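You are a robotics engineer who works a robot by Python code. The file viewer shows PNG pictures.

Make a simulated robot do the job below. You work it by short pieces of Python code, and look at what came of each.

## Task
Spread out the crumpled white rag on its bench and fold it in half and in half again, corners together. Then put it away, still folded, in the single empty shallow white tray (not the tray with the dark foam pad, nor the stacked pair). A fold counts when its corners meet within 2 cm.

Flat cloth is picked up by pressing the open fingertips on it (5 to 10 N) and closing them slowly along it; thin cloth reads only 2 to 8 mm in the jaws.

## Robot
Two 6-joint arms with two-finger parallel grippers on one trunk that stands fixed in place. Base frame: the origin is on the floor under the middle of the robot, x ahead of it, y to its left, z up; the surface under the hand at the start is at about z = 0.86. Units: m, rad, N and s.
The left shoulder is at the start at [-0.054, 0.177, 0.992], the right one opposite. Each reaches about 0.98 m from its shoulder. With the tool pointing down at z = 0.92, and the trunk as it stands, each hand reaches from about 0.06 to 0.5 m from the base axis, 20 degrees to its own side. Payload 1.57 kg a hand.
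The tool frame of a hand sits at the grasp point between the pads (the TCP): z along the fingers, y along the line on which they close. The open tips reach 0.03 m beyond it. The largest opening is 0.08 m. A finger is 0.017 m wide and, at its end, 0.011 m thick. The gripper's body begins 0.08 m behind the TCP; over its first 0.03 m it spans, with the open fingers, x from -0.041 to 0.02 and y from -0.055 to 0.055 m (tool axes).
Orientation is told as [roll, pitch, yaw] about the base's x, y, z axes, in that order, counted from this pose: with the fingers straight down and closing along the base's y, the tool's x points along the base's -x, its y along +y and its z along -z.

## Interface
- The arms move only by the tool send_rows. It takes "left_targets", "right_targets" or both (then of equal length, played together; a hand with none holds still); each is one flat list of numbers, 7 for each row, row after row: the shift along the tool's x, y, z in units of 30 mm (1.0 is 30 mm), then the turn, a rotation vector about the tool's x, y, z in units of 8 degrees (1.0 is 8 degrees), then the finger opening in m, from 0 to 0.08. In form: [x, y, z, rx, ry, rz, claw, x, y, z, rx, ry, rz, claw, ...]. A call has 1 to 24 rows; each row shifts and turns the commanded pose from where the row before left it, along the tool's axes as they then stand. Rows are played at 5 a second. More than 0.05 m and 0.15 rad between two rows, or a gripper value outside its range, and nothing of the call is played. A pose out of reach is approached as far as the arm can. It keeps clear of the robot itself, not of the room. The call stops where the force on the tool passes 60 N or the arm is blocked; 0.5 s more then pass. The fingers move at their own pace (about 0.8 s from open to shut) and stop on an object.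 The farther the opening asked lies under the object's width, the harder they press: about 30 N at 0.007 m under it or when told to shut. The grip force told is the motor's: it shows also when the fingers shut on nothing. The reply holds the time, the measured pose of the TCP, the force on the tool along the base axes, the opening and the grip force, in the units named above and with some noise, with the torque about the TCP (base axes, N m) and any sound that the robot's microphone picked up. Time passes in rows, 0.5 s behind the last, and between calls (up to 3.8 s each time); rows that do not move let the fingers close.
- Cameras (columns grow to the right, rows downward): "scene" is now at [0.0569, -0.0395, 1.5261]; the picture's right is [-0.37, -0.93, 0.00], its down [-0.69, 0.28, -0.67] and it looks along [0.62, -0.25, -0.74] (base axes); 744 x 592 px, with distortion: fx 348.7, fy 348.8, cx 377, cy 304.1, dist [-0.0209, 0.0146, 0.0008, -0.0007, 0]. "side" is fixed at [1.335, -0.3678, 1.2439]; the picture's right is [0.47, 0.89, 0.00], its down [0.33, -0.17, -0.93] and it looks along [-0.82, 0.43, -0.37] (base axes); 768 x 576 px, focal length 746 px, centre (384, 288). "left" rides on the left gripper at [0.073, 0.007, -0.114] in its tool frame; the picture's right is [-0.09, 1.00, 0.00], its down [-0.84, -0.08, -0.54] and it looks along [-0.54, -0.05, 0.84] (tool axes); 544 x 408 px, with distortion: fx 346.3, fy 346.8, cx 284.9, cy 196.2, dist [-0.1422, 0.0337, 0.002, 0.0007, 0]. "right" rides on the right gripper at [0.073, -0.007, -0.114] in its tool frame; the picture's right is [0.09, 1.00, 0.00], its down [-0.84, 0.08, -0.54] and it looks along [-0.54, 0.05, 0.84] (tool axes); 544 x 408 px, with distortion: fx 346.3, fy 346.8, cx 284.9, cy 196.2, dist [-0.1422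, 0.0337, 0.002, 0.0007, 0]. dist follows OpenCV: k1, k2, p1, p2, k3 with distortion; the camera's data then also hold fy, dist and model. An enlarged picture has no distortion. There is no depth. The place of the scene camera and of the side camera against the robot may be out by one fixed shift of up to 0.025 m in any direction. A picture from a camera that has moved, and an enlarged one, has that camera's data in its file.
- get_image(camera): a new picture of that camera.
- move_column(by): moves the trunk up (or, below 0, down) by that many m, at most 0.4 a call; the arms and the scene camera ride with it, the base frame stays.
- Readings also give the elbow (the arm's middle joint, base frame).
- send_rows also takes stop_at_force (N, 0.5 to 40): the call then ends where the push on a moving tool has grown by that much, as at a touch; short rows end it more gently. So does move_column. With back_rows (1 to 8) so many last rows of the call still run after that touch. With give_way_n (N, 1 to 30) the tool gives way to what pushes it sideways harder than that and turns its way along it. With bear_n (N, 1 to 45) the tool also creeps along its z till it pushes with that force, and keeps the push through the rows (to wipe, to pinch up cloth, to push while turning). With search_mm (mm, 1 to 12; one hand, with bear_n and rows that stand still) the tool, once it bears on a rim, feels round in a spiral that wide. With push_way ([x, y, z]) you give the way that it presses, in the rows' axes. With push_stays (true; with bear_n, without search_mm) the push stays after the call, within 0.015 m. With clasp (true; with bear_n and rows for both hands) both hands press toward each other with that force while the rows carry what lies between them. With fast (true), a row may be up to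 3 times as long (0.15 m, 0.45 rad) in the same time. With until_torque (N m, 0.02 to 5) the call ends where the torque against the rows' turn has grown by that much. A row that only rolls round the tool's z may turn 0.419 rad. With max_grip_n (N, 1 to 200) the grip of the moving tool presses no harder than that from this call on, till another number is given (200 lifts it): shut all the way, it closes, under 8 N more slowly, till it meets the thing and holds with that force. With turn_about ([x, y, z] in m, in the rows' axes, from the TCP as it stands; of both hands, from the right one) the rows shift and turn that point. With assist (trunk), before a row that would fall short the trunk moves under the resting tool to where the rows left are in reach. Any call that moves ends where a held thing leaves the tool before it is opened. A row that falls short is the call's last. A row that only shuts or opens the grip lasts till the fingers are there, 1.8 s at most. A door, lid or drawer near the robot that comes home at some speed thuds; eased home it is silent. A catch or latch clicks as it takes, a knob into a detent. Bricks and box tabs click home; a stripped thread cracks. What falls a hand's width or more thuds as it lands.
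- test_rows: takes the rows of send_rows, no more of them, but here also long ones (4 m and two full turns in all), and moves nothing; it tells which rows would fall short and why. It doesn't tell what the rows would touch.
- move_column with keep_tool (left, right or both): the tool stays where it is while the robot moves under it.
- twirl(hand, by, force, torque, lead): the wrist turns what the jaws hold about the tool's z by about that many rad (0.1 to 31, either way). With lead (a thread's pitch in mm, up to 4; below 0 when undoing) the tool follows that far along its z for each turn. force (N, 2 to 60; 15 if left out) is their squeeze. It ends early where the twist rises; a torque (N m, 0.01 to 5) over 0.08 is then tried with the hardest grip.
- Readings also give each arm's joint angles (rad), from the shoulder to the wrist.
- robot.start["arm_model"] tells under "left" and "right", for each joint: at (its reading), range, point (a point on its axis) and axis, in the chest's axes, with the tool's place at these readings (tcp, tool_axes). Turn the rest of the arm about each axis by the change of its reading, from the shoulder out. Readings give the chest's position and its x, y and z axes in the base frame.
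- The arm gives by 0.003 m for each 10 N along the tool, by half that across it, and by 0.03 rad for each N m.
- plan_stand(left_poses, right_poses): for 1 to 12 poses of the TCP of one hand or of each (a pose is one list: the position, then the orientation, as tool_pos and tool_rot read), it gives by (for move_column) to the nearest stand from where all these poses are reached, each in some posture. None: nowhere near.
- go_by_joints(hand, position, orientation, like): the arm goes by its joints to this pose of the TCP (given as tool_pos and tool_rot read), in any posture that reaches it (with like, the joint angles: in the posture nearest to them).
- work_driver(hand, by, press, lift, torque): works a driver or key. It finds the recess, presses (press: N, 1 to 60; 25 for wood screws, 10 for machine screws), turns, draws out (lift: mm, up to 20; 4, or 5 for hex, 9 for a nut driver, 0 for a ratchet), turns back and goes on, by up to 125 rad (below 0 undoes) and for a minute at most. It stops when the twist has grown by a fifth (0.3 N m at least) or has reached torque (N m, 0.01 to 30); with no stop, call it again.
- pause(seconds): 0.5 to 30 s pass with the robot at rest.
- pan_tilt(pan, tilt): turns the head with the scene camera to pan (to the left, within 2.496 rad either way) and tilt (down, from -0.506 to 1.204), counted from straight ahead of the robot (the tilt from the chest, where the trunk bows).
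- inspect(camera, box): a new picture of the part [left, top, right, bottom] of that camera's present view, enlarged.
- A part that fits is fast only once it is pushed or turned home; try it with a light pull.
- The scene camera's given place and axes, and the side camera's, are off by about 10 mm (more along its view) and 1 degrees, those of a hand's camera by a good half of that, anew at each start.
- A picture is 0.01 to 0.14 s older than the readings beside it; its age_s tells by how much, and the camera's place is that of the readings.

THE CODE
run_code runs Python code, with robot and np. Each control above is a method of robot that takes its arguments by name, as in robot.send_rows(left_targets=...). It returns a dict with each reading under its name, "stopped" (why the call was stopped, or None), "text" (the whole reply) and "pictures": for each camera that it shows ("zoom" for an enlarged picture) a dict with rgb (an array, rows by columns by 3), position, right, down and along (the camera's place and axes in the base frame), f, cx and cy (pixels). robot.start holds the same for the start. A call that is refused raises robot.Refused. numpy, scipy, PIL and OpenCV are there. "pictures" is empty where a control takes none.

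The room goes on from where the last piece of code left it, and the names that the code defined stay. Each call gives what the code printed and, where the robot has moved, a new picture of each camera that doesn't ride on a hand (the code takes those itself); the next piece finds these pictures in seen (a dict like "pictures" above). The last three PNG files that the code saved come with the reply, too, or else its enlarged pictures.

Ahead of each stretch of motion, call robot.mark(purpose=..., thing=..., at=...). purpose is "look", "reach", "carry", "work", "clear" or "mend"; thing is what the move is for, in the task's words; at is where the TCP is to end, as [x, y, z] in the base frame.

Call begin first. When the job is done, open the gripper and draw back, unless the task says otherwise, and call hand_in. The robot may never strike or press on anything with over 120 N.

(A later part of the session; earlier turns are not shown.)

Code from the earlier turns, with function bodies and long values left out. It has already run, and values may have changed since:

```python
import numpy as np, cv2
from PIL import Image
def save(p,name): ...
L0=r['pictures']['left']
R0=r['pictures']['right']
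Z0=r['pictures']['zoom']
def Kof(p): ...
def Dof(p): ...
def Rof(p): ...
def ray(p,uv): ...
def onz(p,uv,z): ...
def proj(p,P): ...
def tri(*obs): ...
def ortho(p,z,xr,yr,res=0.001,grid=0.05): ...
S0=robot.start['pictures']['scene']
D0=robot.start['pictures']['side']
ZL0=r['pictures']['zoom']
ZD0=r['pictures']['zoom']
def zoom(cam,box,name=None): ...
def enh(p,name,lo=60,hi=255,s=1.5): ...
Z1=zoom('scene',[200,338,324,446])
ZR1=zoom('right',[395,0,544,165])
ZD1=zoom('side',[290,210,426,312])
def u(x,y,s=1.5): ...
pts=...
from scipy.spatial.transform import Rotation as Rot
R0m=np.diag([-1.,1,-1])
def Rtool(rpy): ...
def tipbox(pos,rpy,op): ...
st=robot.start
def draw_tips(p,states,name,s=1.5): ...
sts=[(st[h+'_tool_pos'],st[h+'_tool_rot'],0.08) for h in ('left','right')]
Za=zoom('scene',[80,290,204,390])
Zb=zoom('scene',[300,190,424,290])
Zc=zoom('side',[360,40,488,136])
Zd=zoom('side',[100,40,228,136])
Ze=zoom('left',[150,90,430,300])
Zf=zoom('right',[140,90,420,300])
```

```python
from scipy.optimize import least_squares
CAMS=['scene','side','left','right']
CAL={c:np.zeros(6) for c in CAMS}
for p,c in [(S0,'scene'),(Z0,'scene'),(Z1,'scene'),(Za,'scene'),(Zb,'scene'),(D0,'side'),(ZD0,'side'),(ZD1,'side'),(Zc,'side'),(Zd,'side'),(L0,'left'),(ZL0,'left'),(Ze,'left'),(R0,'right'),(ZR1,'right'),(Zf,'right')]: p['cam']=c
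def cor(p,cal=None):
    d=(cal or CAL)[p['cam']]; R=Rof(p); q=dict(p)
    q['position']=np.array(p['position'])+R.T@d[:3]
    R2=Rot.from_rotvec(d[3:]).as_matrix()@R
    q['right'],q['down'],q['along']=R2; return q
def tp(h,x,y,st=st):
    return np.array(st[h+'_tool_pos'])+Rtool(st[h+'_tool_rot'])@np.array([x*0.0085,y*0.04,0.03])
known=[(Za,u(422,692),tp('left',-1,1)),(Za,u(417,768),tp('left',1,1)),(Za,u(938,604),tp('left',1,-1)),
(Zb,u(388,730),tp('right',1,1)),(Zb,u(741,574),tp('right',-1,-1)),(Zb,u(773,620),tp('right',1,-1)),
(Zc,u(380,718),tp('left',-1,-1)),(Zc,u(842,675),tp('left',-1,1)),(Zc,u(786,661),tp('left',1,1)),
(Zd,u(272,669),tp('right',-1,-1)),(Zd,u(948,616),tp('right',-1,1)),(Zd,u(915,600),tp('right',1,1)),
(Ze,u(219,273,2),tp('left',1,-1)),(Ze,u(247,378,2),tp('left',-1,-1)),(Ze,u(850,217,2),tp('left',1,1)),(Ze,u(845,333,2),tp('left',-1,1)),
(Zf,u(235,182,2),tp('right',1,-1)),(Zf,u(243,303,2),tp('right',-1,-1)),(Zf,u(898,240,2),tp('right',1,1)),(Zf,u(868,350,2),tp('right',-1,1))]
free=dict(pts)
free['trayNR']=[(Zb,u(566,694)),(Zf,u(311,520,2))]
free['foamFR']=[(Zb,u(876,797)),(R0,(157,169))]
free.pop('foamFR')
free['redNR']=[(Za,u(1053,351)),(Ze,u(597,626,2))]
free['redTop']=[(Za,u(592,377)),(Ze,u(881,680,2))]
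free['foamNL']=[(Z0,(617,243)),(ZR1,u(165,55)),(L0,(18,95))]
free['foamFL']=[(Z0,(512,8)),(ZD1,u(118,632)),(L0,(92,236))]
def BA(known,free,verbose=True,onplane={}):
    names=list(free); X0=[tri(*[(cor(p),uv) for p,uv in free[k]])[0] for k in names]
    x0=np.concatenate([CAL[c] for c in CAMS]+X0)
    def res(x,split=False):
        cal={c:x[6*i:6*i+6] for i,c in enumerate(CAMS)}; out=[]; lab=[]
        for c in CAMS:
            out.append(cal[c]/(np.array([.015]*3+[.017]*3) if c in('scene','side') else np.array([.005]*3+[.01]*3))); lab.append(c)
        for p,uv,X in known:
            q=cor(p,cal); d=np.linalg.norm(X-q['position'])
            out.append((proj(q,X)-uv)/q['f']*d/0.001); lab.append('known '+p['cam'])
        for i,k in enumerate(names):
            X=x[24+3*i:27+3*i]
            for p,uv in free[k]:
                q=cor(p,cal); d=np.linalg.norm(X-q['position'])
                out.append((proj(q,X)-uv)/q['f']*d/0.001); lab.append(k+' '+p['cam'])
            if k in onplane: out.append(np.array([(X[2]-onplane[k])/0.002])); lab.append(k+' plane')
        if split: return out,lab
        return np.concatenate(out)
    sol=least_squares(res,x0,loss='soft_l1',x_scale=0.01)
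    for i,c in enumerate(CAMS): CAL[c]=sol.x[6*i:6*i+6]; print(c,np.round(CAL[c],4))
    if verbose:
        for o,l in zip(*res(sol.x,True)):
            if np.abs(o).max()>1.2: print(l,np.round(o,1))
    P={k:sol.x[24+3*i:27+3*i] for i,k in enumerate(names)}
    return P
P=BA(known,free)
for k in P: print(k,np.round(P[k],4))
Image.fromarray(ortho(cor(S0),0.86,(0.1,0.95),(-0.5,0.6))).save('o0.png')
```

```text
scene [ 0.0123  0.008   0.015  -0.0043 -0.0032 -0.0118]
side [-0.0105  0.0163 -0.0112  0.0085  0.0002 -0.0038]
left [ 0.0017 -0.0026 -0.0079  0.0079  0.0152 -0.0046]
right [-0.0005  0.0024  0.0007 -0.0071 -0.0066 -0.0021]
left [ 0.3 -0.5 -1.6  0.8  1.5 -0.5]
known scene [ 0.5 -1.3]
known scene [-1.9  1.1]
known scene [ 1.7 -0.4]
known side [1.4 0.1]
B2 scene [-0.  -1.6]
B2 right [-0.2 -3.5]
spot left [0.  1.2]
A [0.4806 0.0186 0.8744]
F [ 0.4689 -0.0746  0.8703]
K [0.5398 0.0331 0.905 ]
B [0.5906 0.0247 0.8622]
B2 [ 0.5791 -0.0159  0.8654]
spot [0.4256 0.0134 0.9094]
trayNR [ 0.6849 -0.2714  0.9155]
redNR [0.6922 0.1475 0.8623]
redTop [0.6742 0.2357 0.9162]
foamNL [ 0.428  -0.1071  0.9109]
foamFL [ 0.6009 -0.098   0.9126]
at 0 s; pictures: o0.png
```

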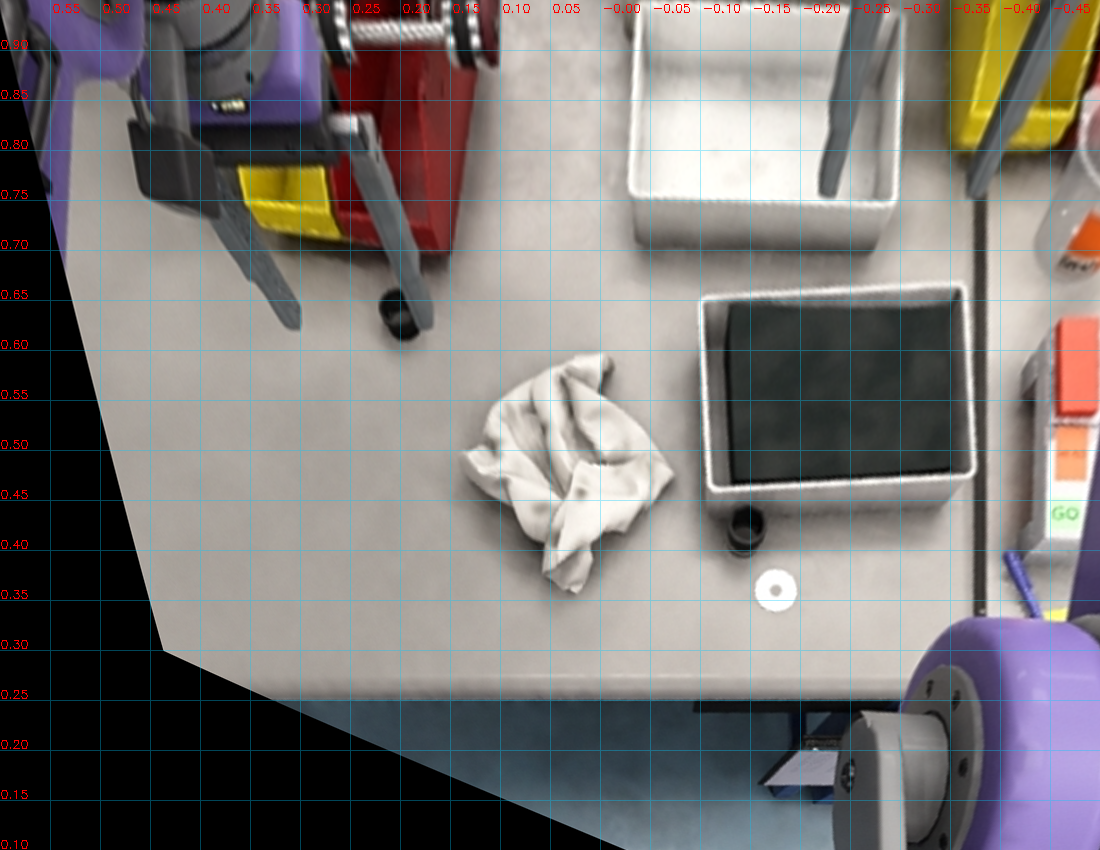

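```python
def zoom(cam,box,name=None):
    r=robot.inspect(camera=cam,box=[int(round(b)) for b in box]); p=r['pictures']['zoom']; p['cam']=cam
    if name: save(p,name)
    return p
def shot(cam,name=None):
    p=robot.get_image(camera=cam)['pictures'][cam]; p['cam']=cam
    if name: save(p,name)
    return p
ZL1=zoom('left',[110,30,220,135]); enh(ZL1,'zl1.png',30,255,2)
ZR2=zoom('right',[425,70,525,160]); enh(ZR2,'zr2.png',30,255,2)
ZR3=zoom('right',[450,0,544,95]); enh(ZR3,'zr3.png',30,255,2)
```

```text
at 0 s; pictures: zl1.png, zr2.png, zr3.png
```

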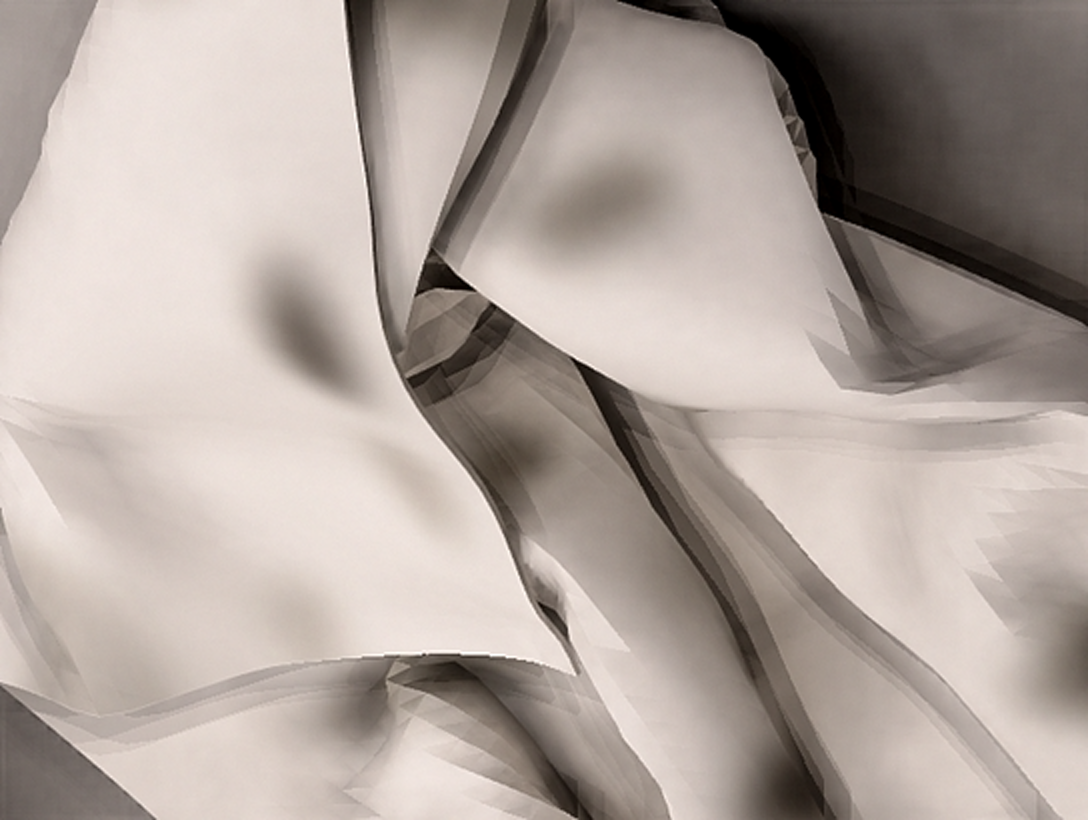

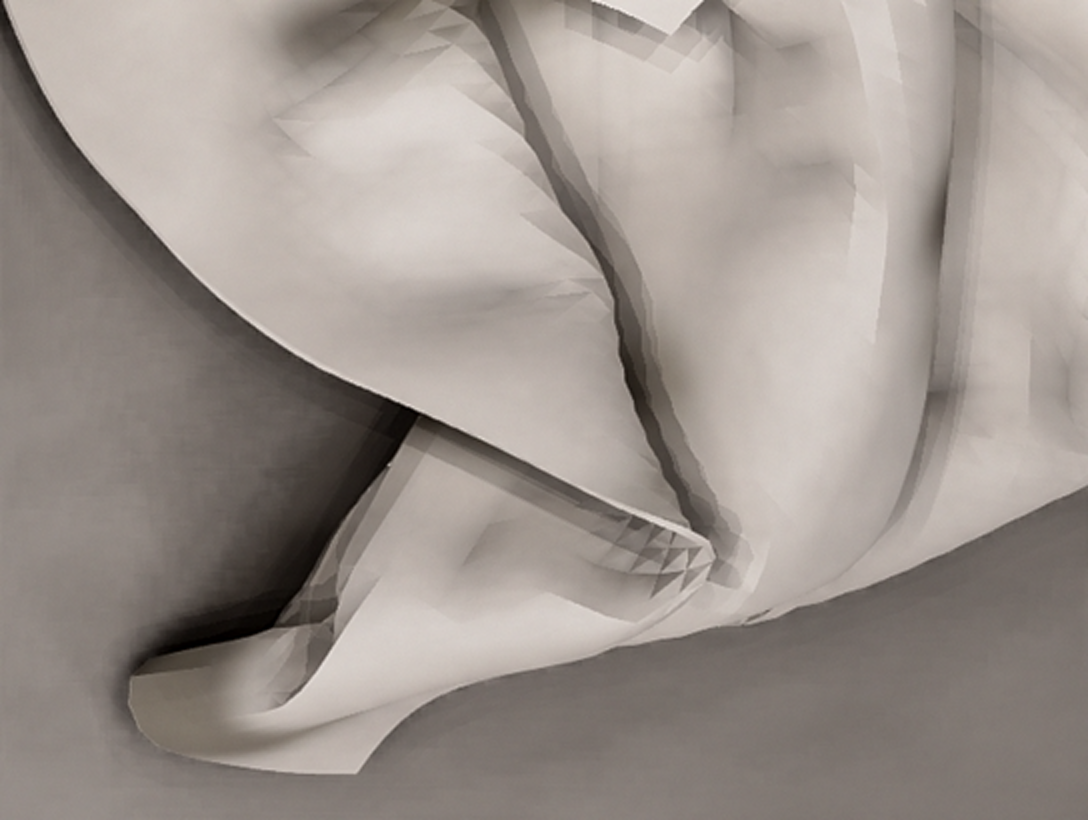

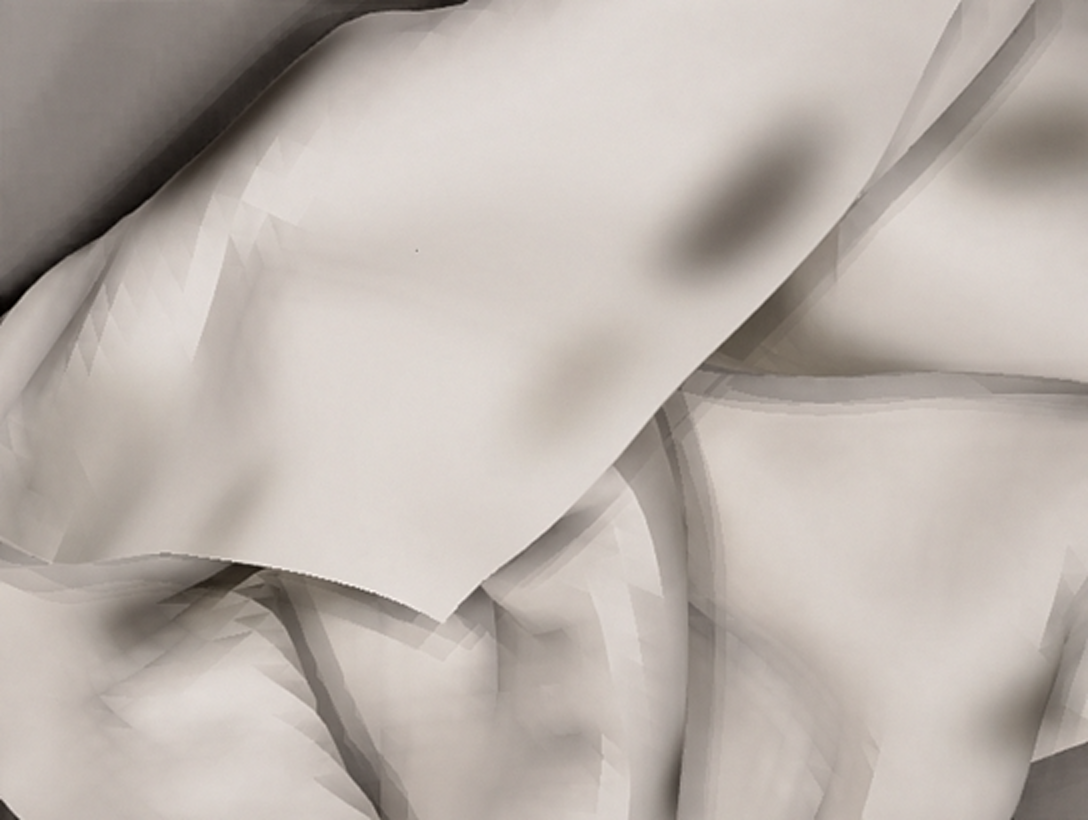

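```python
from scipy.interpolate import PchipInterpolator
from scipy.spatial.transform import RotationSpline, Slerp
ST=dict(robot.start)
CMD={h:[np.array(ST[h+'_tool_pos']),Rtool(ST[h+'_tool_rot']),0.08] for h in('left','right')}
def rpy_of(R): return Rot.from_matrix(R@R0m).as_euler('xyz')
def asR(o): 
    o=np.asarray(o,float); return o if o.shape==(3,3) else Rtool(o)
def sample(h,wps,n=None,v=0.035,w=0.11,ease=True,knots=None,start=None):
    p0,Ra,o0=start or CMD[h]
    Ps=[p0];Rs=[Ra];Os=[o0]
    for p,o,g in wps:
        Ps.append(Ps[-1] if p is None else np.array(p,float)); Rs.append(Rs[-1] if o is None else asR(o)); Os.append(Os[-1] if g is None else g)
    Ps=np.array(Ps); rot=Rot.from_matrix(np.array(Rs))
    seg=[max(np.linalg.norm(Ps[i+1]-Ps[i])/v,(rot[i].inv()*rot[i+1]).magnitude()/w,0.3) for i in range(len(Ps)-1)]
    need=int(np.ceil(sum(seg)+(1.5 if ease else 0)))
    if knots is not None: seg=knots
    T=np.concatenate([[0],np.cumsum(seg)]); T/=T[-1]
    if n is None: n=need
    wts=np.ones(n)
    if ease and n>=4: wts[0]=0.45;wts[-1]=0.35; wts[1]=0.85; wts[-2]=0.75
    t=np.clip(np.cumsum(wts)/wts.sum(),0,1)
    pp=PchipInterpolator(T,Ps)(t) if len(Ps)>2 else Ps[0]+t[:,None]*(Ps[1]-Ps[0])
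    rr=Slerp(T,rot)(t).as_matrix(); oo=np.interp(t,T,Os)
    return [(pp[i],rr[i],oo[i]) for i in range(n)]
def torows(h,poses,start=None):
    p,R,_=start or CMD[h]; rows=[]
    for q,Q,o in poses:
        rows+=list(R.T@(q-p)/0.03)+list(Rot.from_matrix(R.T@Q).as_rotvec()/np.radians(8))+[float(np.clip(o,0,0.08))]; p,R=q,Q
    return [float(x) for x in rows]
def plan(left=None,right=None,n=None,**kw):
    W={h:x for h,x in(('left',left),('right',right)) if x is not None}
    if n is None: n=max(len(sample(h,x,**kw)) for h,x in W.items())
    return {h:sample(h,x,n=n,**kw) for h,x in W.items()}
def test(pl):
    n=len(next(iter(pl.values()))); idx=np.unique(np.linspace(0,n-1,min(n,24)).round().astype(int))
    r=robot.test_rows(**{h+'_targets':torows(h,[ps[i] for i in idx]) for h,ps in pl.items()}); return r['text']
def brief(r,hs=('left','right')):
    print('t',r.get('clock'),'stopped',r['stopped'])
    for h in hs: print(' ',h,r[h+'_tool_pos'],r[h+'_tool_rot'],'F',r[h+'_contact_force'],'open',r[h+'_opening'],'grip',r[h+'_gripper_force'])
def sync(h): CMD[h][0]=np.array(ST[h+'_tool_pos']); CMD[h][1]=Rtool(ST[h+'_tool_rot'])
def run(pl,quiet=False,**kw):
    n=len(next(iter(pl.values()))); k=int(np.ceil(n/24)); cuts=np.linspace(0,n,k+1).round().astype(int)
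    for a,b in zip(cuts[:-1],cuts[1:]):
        r=robot.send_rows(**{h+'_targets':torows(h,ps[a:b]) for h,ps in pl.items()},**kw); ST.update(r)
        for h,ps in pl.items():
            CMD[h]=[ps[b-1][0].copy(),ps[b-1][1].copy(),ps[b-1][2]]
            if r['stopped'] or kw.get('bear_n') or np.linalg.norm(CMD[h][0]-r[h+'_tool_pos'])>0.005: sync(h)
        if r['stopped']: break
    if not quiet: brief(r,list(pl))
    return r
def hold(h,ops): return [(CMD[h][0].copy(),CMD[h][1].copy(),o) for o in ops]
pl=plan(left=[([0.53,0.06,1.04],[0,0,-0.17],0.065),([0.58,0.01,0.955],[0,0,-0.28],0.05)])
print(len(pl['left']),test(pl))
# later poses
pl2=plan(left=[([0.58,0.01,0.888],[0,0,-0.28],0.05),([0.5,0.08,1.1],[0,-0.4,-0.28],0.0),([0.45,0.12,1.33],[0,-1.0,-0.28],0.0)])
print(test(pl2))
```

```text
9 every row is in reach
every row is in reach
at 0 s; pictures: scene, side
```

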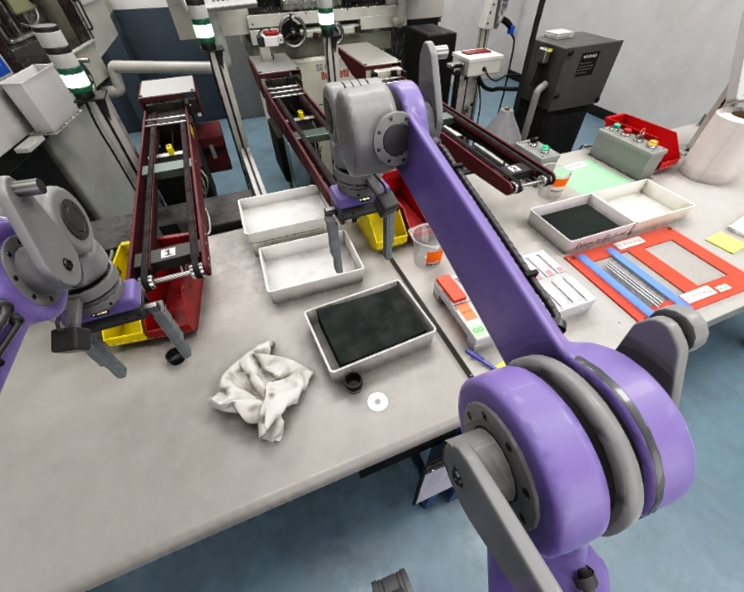

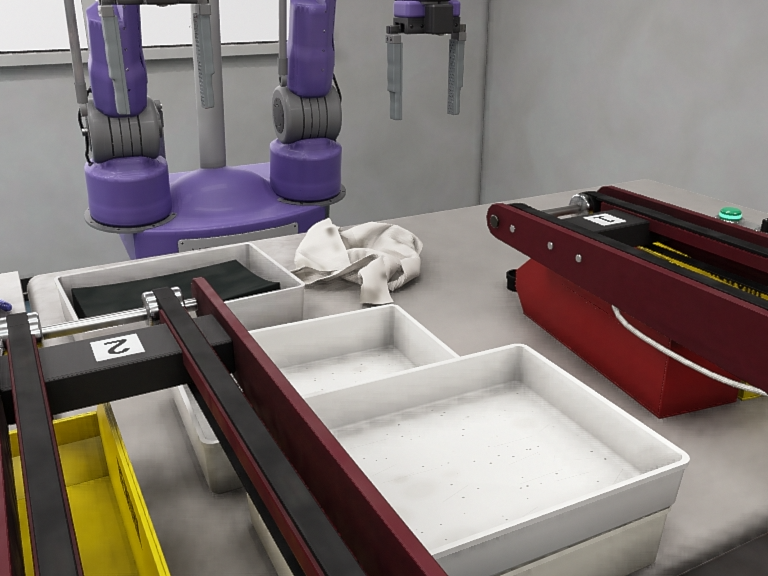

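```python
robot.mark(purpose='reach',thing='far corner of the white rag',at=[0.58,0.01,0.888])
r=run(pl)
L1=shot('left','l1.png')
ZL2=zoom('left',[190,100,390,250]); enh(ZL2,'zl2.png',0,255,2)
ZD2=zoom('side',[320,200,468,311]); draw_tips(cor(ZD2),[(ST['left_tool_pos'],ST['left_tool_rot'],ST['left_opening'])],'zd2.png')
```

```text
t 2.8 stopped None
  left [0.5799, 0.0097, 0.9548] [-0.005, 0.002, -0.275] F [-0.7, 0.2, 0.1] open 0.0495 grip 0.0
at 3 s; pictures: scene, side, l1.png, zl2.png, zd2.png
```

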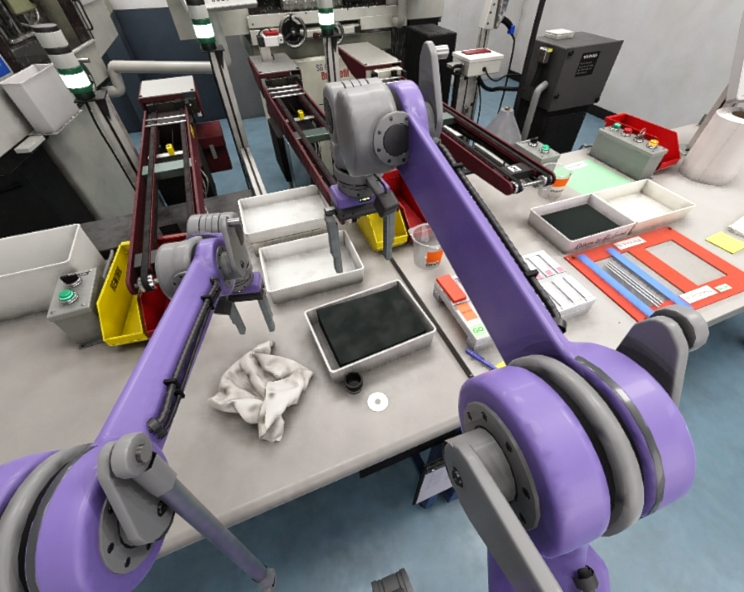

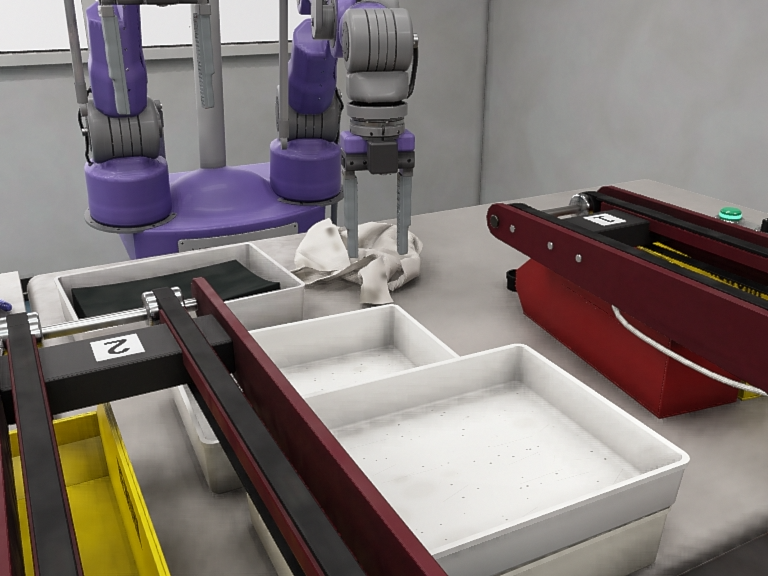

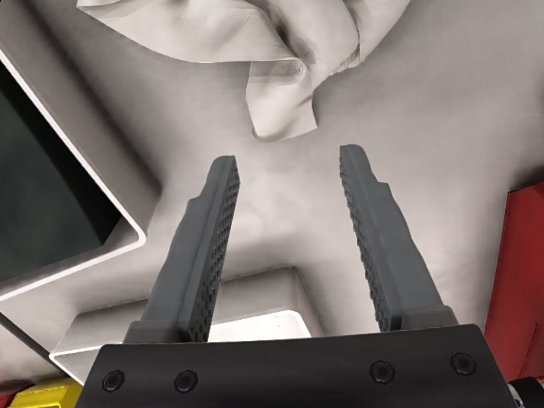

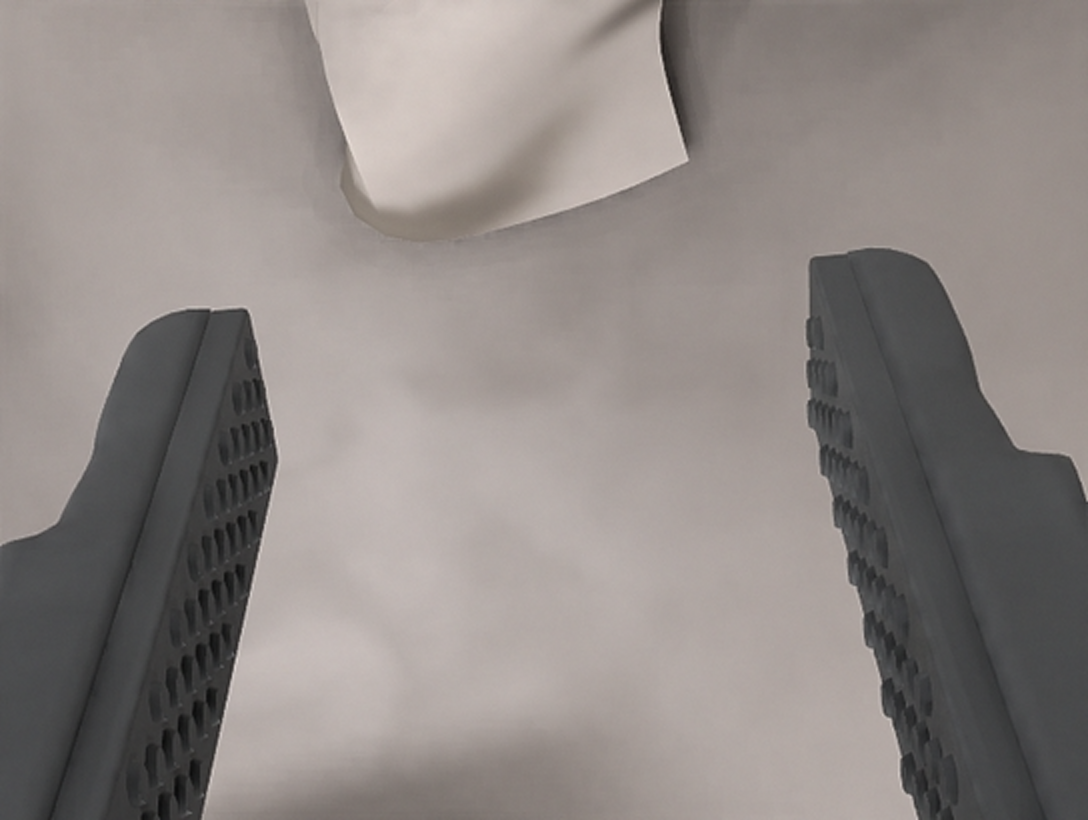

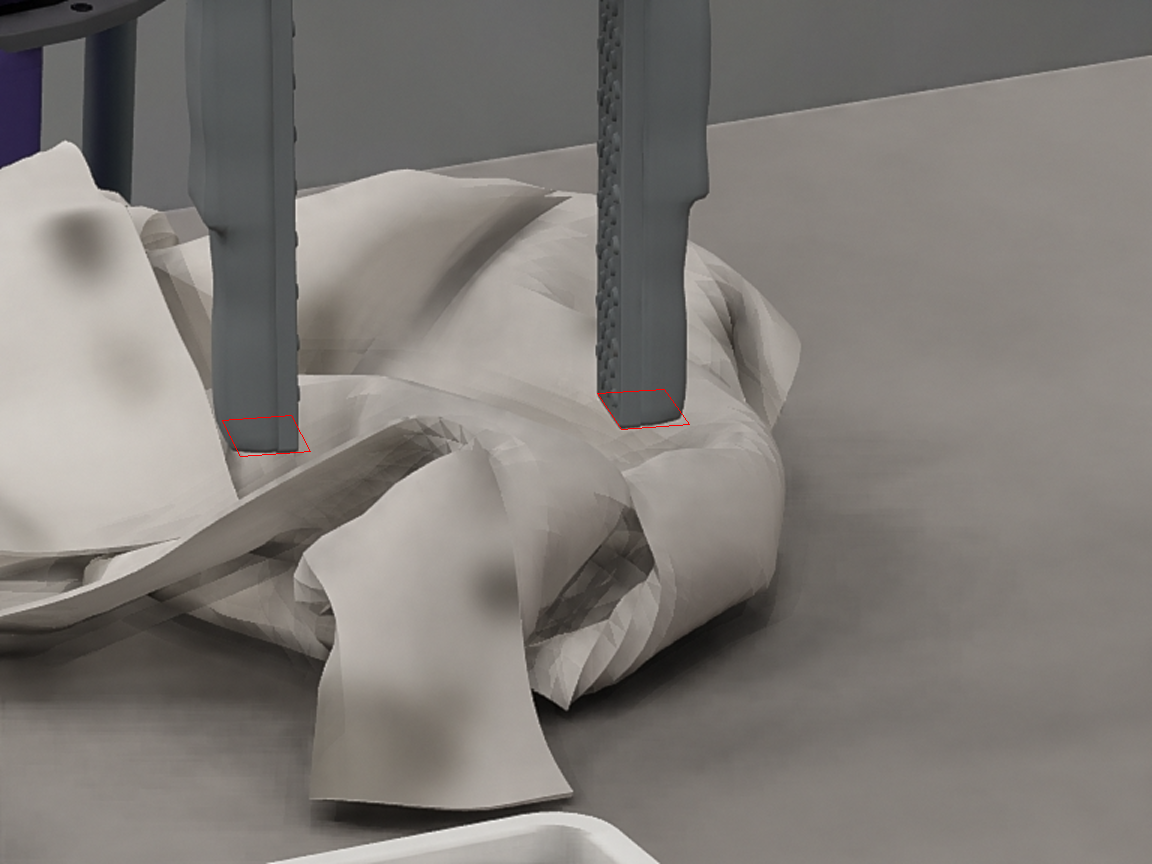

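```python
def tpn(h,x,y):
    return np.array(ST[h+'_tool_pos'])+Rtool(ST[h+'_tool_rot'])@np.array([x*0.0085,y*ST[h+'_opening']/2,0.03])
known+=[(ZD2,u(298,449),tpn('left',-1,-1)),(ZD2,u(621,429),tpn('left',-1,1)),(ZD2,u(598,396),tpn('left',1,1)),
(ZL2,u(246,309,2),tpn('left',1,-1)),(ZL2,u(277,462,2),tpn('left',-1,-1)),(ZL2,u(810,258,2),tpn('left',1,1))]
free['B'].append((ZL2,u(689,160,2)))
free['K'].append((L1,(305,65)))
free['F'].append((L1,(77,6)))
free['foamFL'].append((L1,(143,241)))
free['trayNL']=[(L1,(297,313)),(ZD2,u(570,815)),(S0,(268,293))]
free.pop('B2',None)
P=BA(known,free)
for k in P: print(k,np.round(P[k],4))
print(onz(cor(ZL2),u(400,238,2),0.864),onz(cor(ZL2),u(342,185,2),0.864))
Image.fromarray(ortho(cor(L1),0.862,(0.5,0.65),(-0.08,0.1),res=0.0002,grid=0.01)).save('o.png')
```

```text
scene [ 0.0133  0.01    0.0154 -0.0076 -0.0012 -0.0129]
side [-0.007   0.0139 -0.0127  0.0111  0.0031 -0.0011]
left [ 0.0015 -0.0032 -0.0069  0.0114  0.0143 -0.0045]
right [-0.0004  0.0017  0.0004 -0.0019 -0.0063 -0.0025]
left [ 0.3 -0.6 -1.4  1.1  1.4 -0.4]
known scene [ 0.6 -1.2]
known scene [-1.9  1.2]
known scene [ 1.8 -0.4]
known side [1.4 0.1]
F left [-0.   1.5]
trayNL left [-1.2 -1.5]
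A [0.4817 0.0188 0.8742]
F [ 0.4698 -0.0742  0.87  ]
K [0.5411 0.0331 0.9053]
B [0.5918 0.0249 0.8625]
spot [0.4266 0.0136 0.9091]
trayNR [ 0.6876 -0.2719  0.9142]
redNR [0.6921 0.1476 0.864 ]
redTop [0.6725 0.2349 0.919 ]
foamNL [ 0.429  -0.1068  0.9103]
foamFL [ 0.6019 -0.0975  0.9125]
trayNL [ 0.6982 -0.0314  0.9118]
[ 0.58762929 -0.01165223  0.864     ] [ 0.57869504 -0.01538936  0.864     ]
at 3 s; pictures: o.png
```

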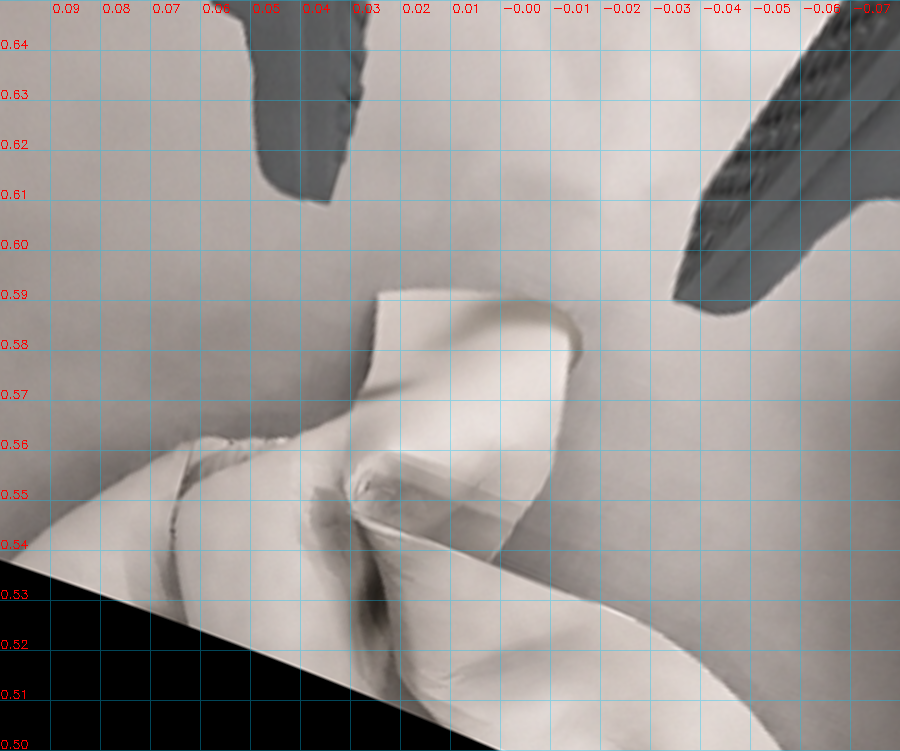

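```python
pl=plan(left=[([0.578,0.005,0.925],[0,0,-0.25],0.055),([0.578,0.005,0.90],None,0.055)],n=4)
r=run(pl)
pl=plan(left=[([0.578,0.005,0.882],None,0.055)],n=4,ease=False)
r=run(pl,stop_at_force=4)
print(r['text'])
ZD3=zoom('side',[320,220,448,316],'zd3.png')
L2=shot('left','l2.png')
```

```text
t 4.0 stopped None
  left [0.5787, 0.0052, 0.9008] [-0.003, 0.001, -0.254] F [0.3, -0.9, -0.3] open 0.0546 grip 0.3
t 5.4 stopped stopped in row 4 (left hand): the force on the tool changed by as much as was asked; the commanded pose now lies on the row's line, as far along as the tool got
  left [0.5795, 0.0046, 0.8894] [-0.001, 0.0, -0.254] F [0.5, -0.4, 0.8] open 0.0546 grip 0.1
clock: 5.4
left_tool_pos: [0.5795, 0.0046, 0.8894]
left_tool_rot: [-0.001, 0.0, -0.254]
left_contact_force: [0.5, -0.4, 0.8]
left_wrist_torque: [0.03, -0.02, -0.03]
left_opening: 0.0546
left_gripper_force: 0.1
left_joint angles: [-0.272, 0.702, 0.0, 1.749, -0.037, 1.435, 0.023]
left_elbow: [0.1943, 0.1182, 1.2213]
right_tool_pos: [0.4978, -0.2081, 1.1337]
right_tool_rot: [0.0, -0.001, 0.001]
right_contact_force: [0.3, 0.0, 0.2]
right_wrist_torque: [0.02, 0.05, -0.04]
right_opening: 0.08
right_gripper_force: 0.0
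right_joint angles: [0.063, 0.29, 0.0, 1.227, 0.009, 1.428, -0.063]
right_elbow: [0.0871, -0.1847, 1.3038]
left joints allow a turn about the tool's z of: [2.967, -2.967]
trunk travel left (down, up): [-0.275, 0.053]
chest position: [-0.0828, -0.0004, 0.9964]
chest axes: [[0.9899, 0.0, -0.1418], [0.0, 1.0, 0.0], [0.1418, 0.0, 0.9899]]
head pan, tilt: [-0.382, 0.836]
stopped in row 4 (left hand): the force on the tool changed by as much as was asked; the commanded pose now lies on the row's line, as far along as the tool got
at 5 s; pictures: scene, side, zd3.png, l2.png
```

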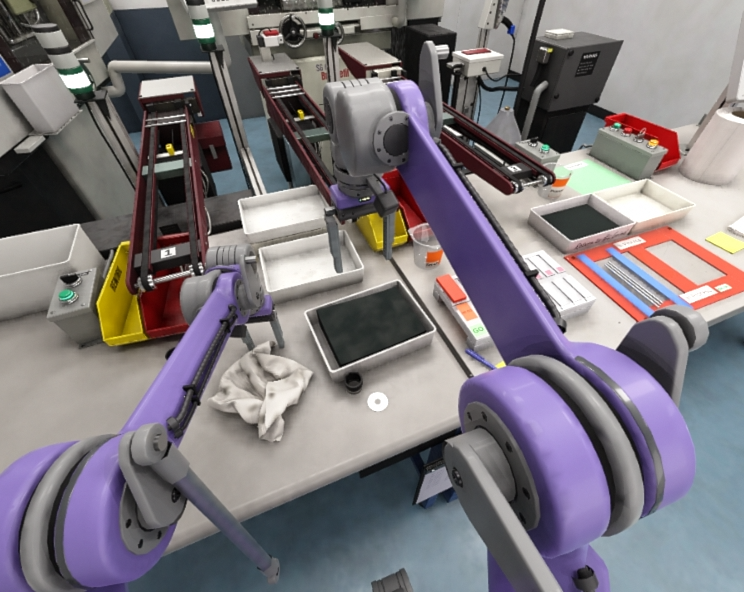

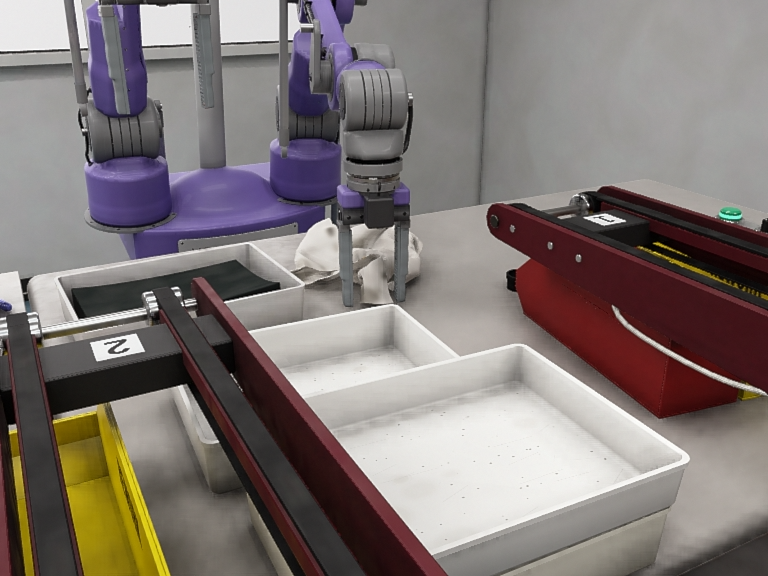

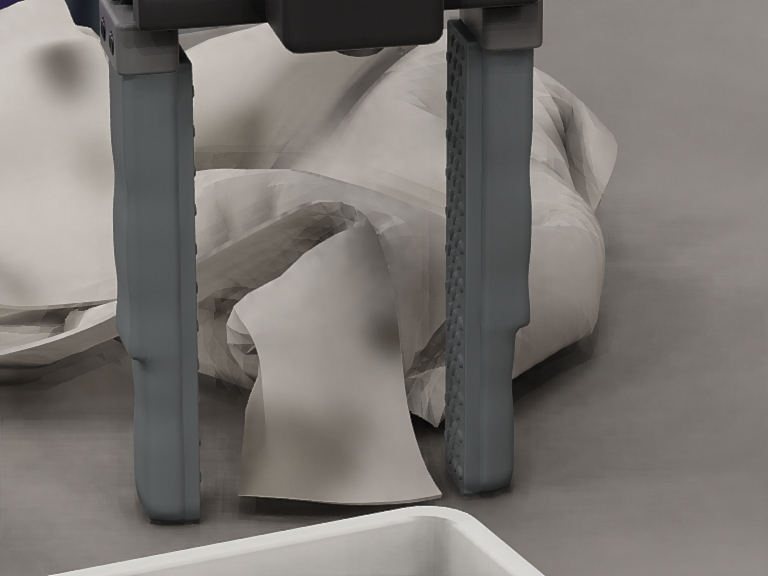

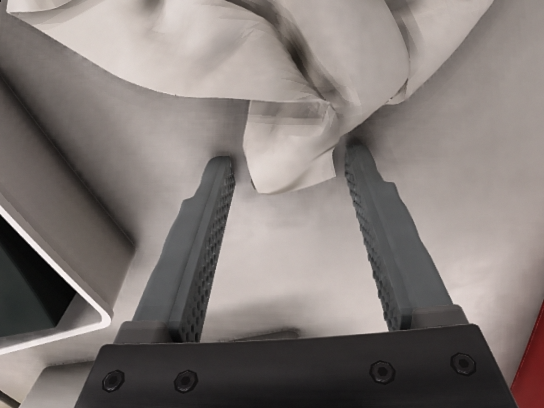

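```python
ZT=0.8593
r=run({'left':hold('left',[0.046,0.037,0.028,0.019,0.01,0.0,0.0])})
ZD3=zoom('side',[320,220,448,316],'zd3.png')
L2=zoom('left',[190,80,390,230],'l2.png')
```

```text
t 7.9 stopped None
  left [0.5795, 0.0046, 0.8894] [-0.001, 0.0, -0.254] F [0.6, 0.0, -1.6] open 0.0031 grip 23.5
at 8 s; pictures: scene, side, zd3.png, l2.png
```

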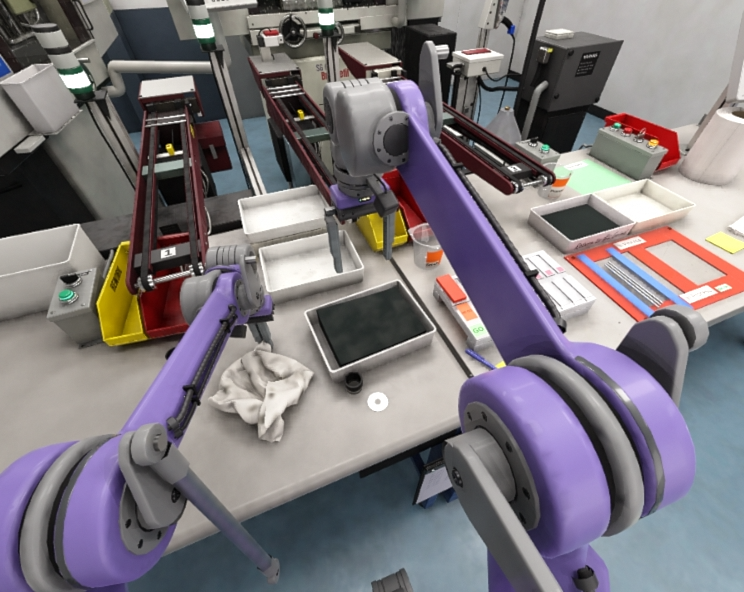

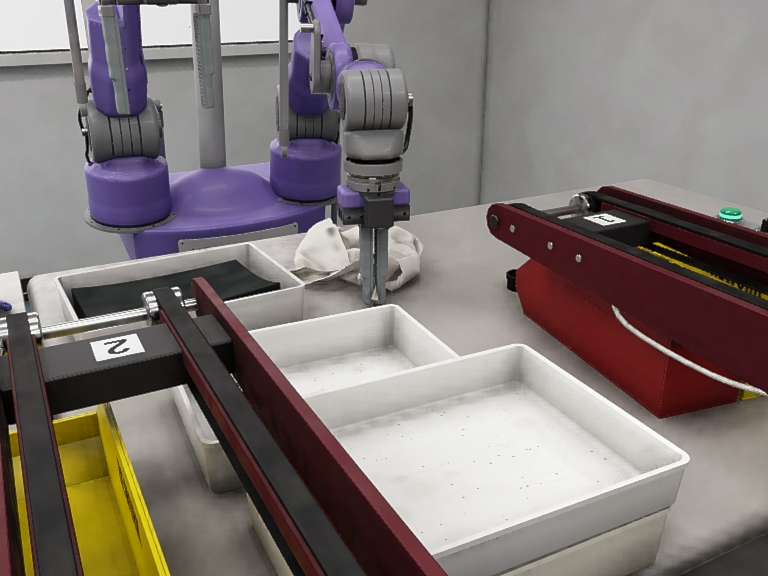

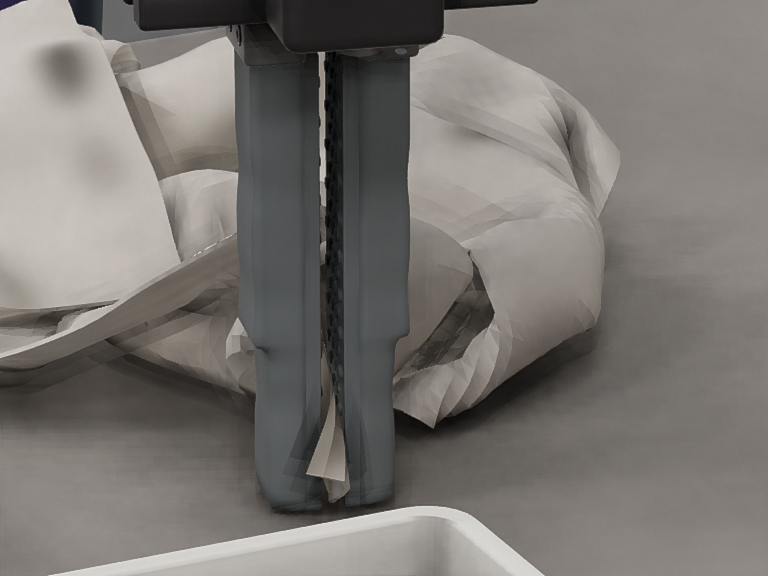

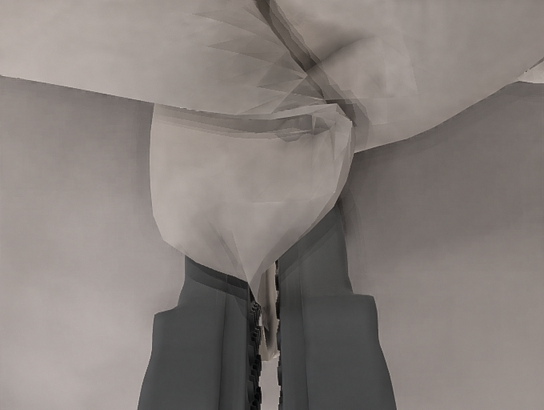

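```python
pl=plan(left=[([0.572,0.012,0.94],None,0.0),([0.52,0.07,1.1],[0,-0.45,-0.25],0.0),([0.48,0.11,1.32],[0,-1.05,-0.25],0.0)],v=0.03)
print(len(pl['left']),test(pl))
robot.mark(purpose='work',thing='white rag: lift by one corner to spread it',at=[0.48,0.11,1.32])
r=run(pl)
L3=shot('left','l3.png'); R3=shot('right','r3.png')
```

```text
17 every row is in reach
t 11.9 stopped None
  left [0.4777, 0.1116, 1.321] [-0.002, -1.055, -0.247] F [0.5, -0.6, 0.5] open 0.0031 grip 23.5
at 12 s; pictures: scene, side, l3.png, r3.png
```

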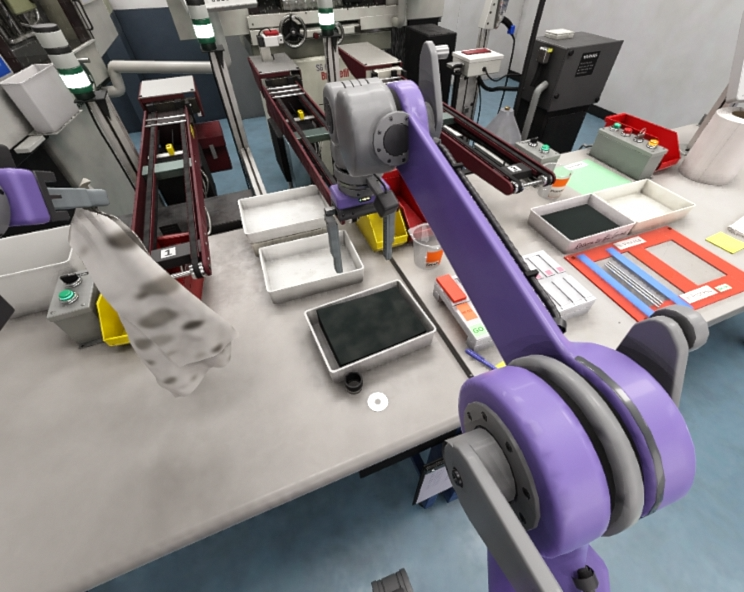

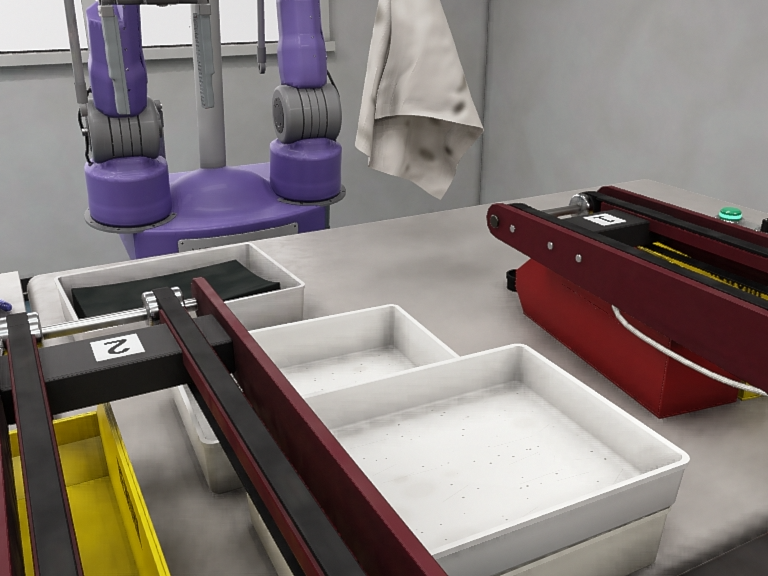

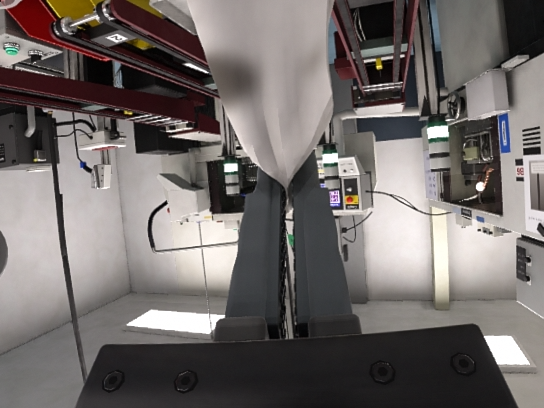

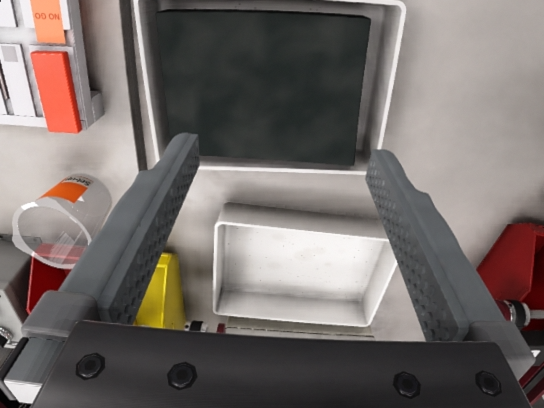

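```python
Z4=zoom('scene',[110,280,260,410]); enh(Z4,'z4.png',30,230,1.5)
ZD4=zoom('side',[300,10,560,205]); enh(ZD4,'zd4.png',30,230,1.5)
Z5=zoom('scene',[30,160,290,410]); enh(Z5,'z5.png',30,230,1.5)
```

```text
at 16 s; pictures: z4.png, zd4.png, z5.png
```

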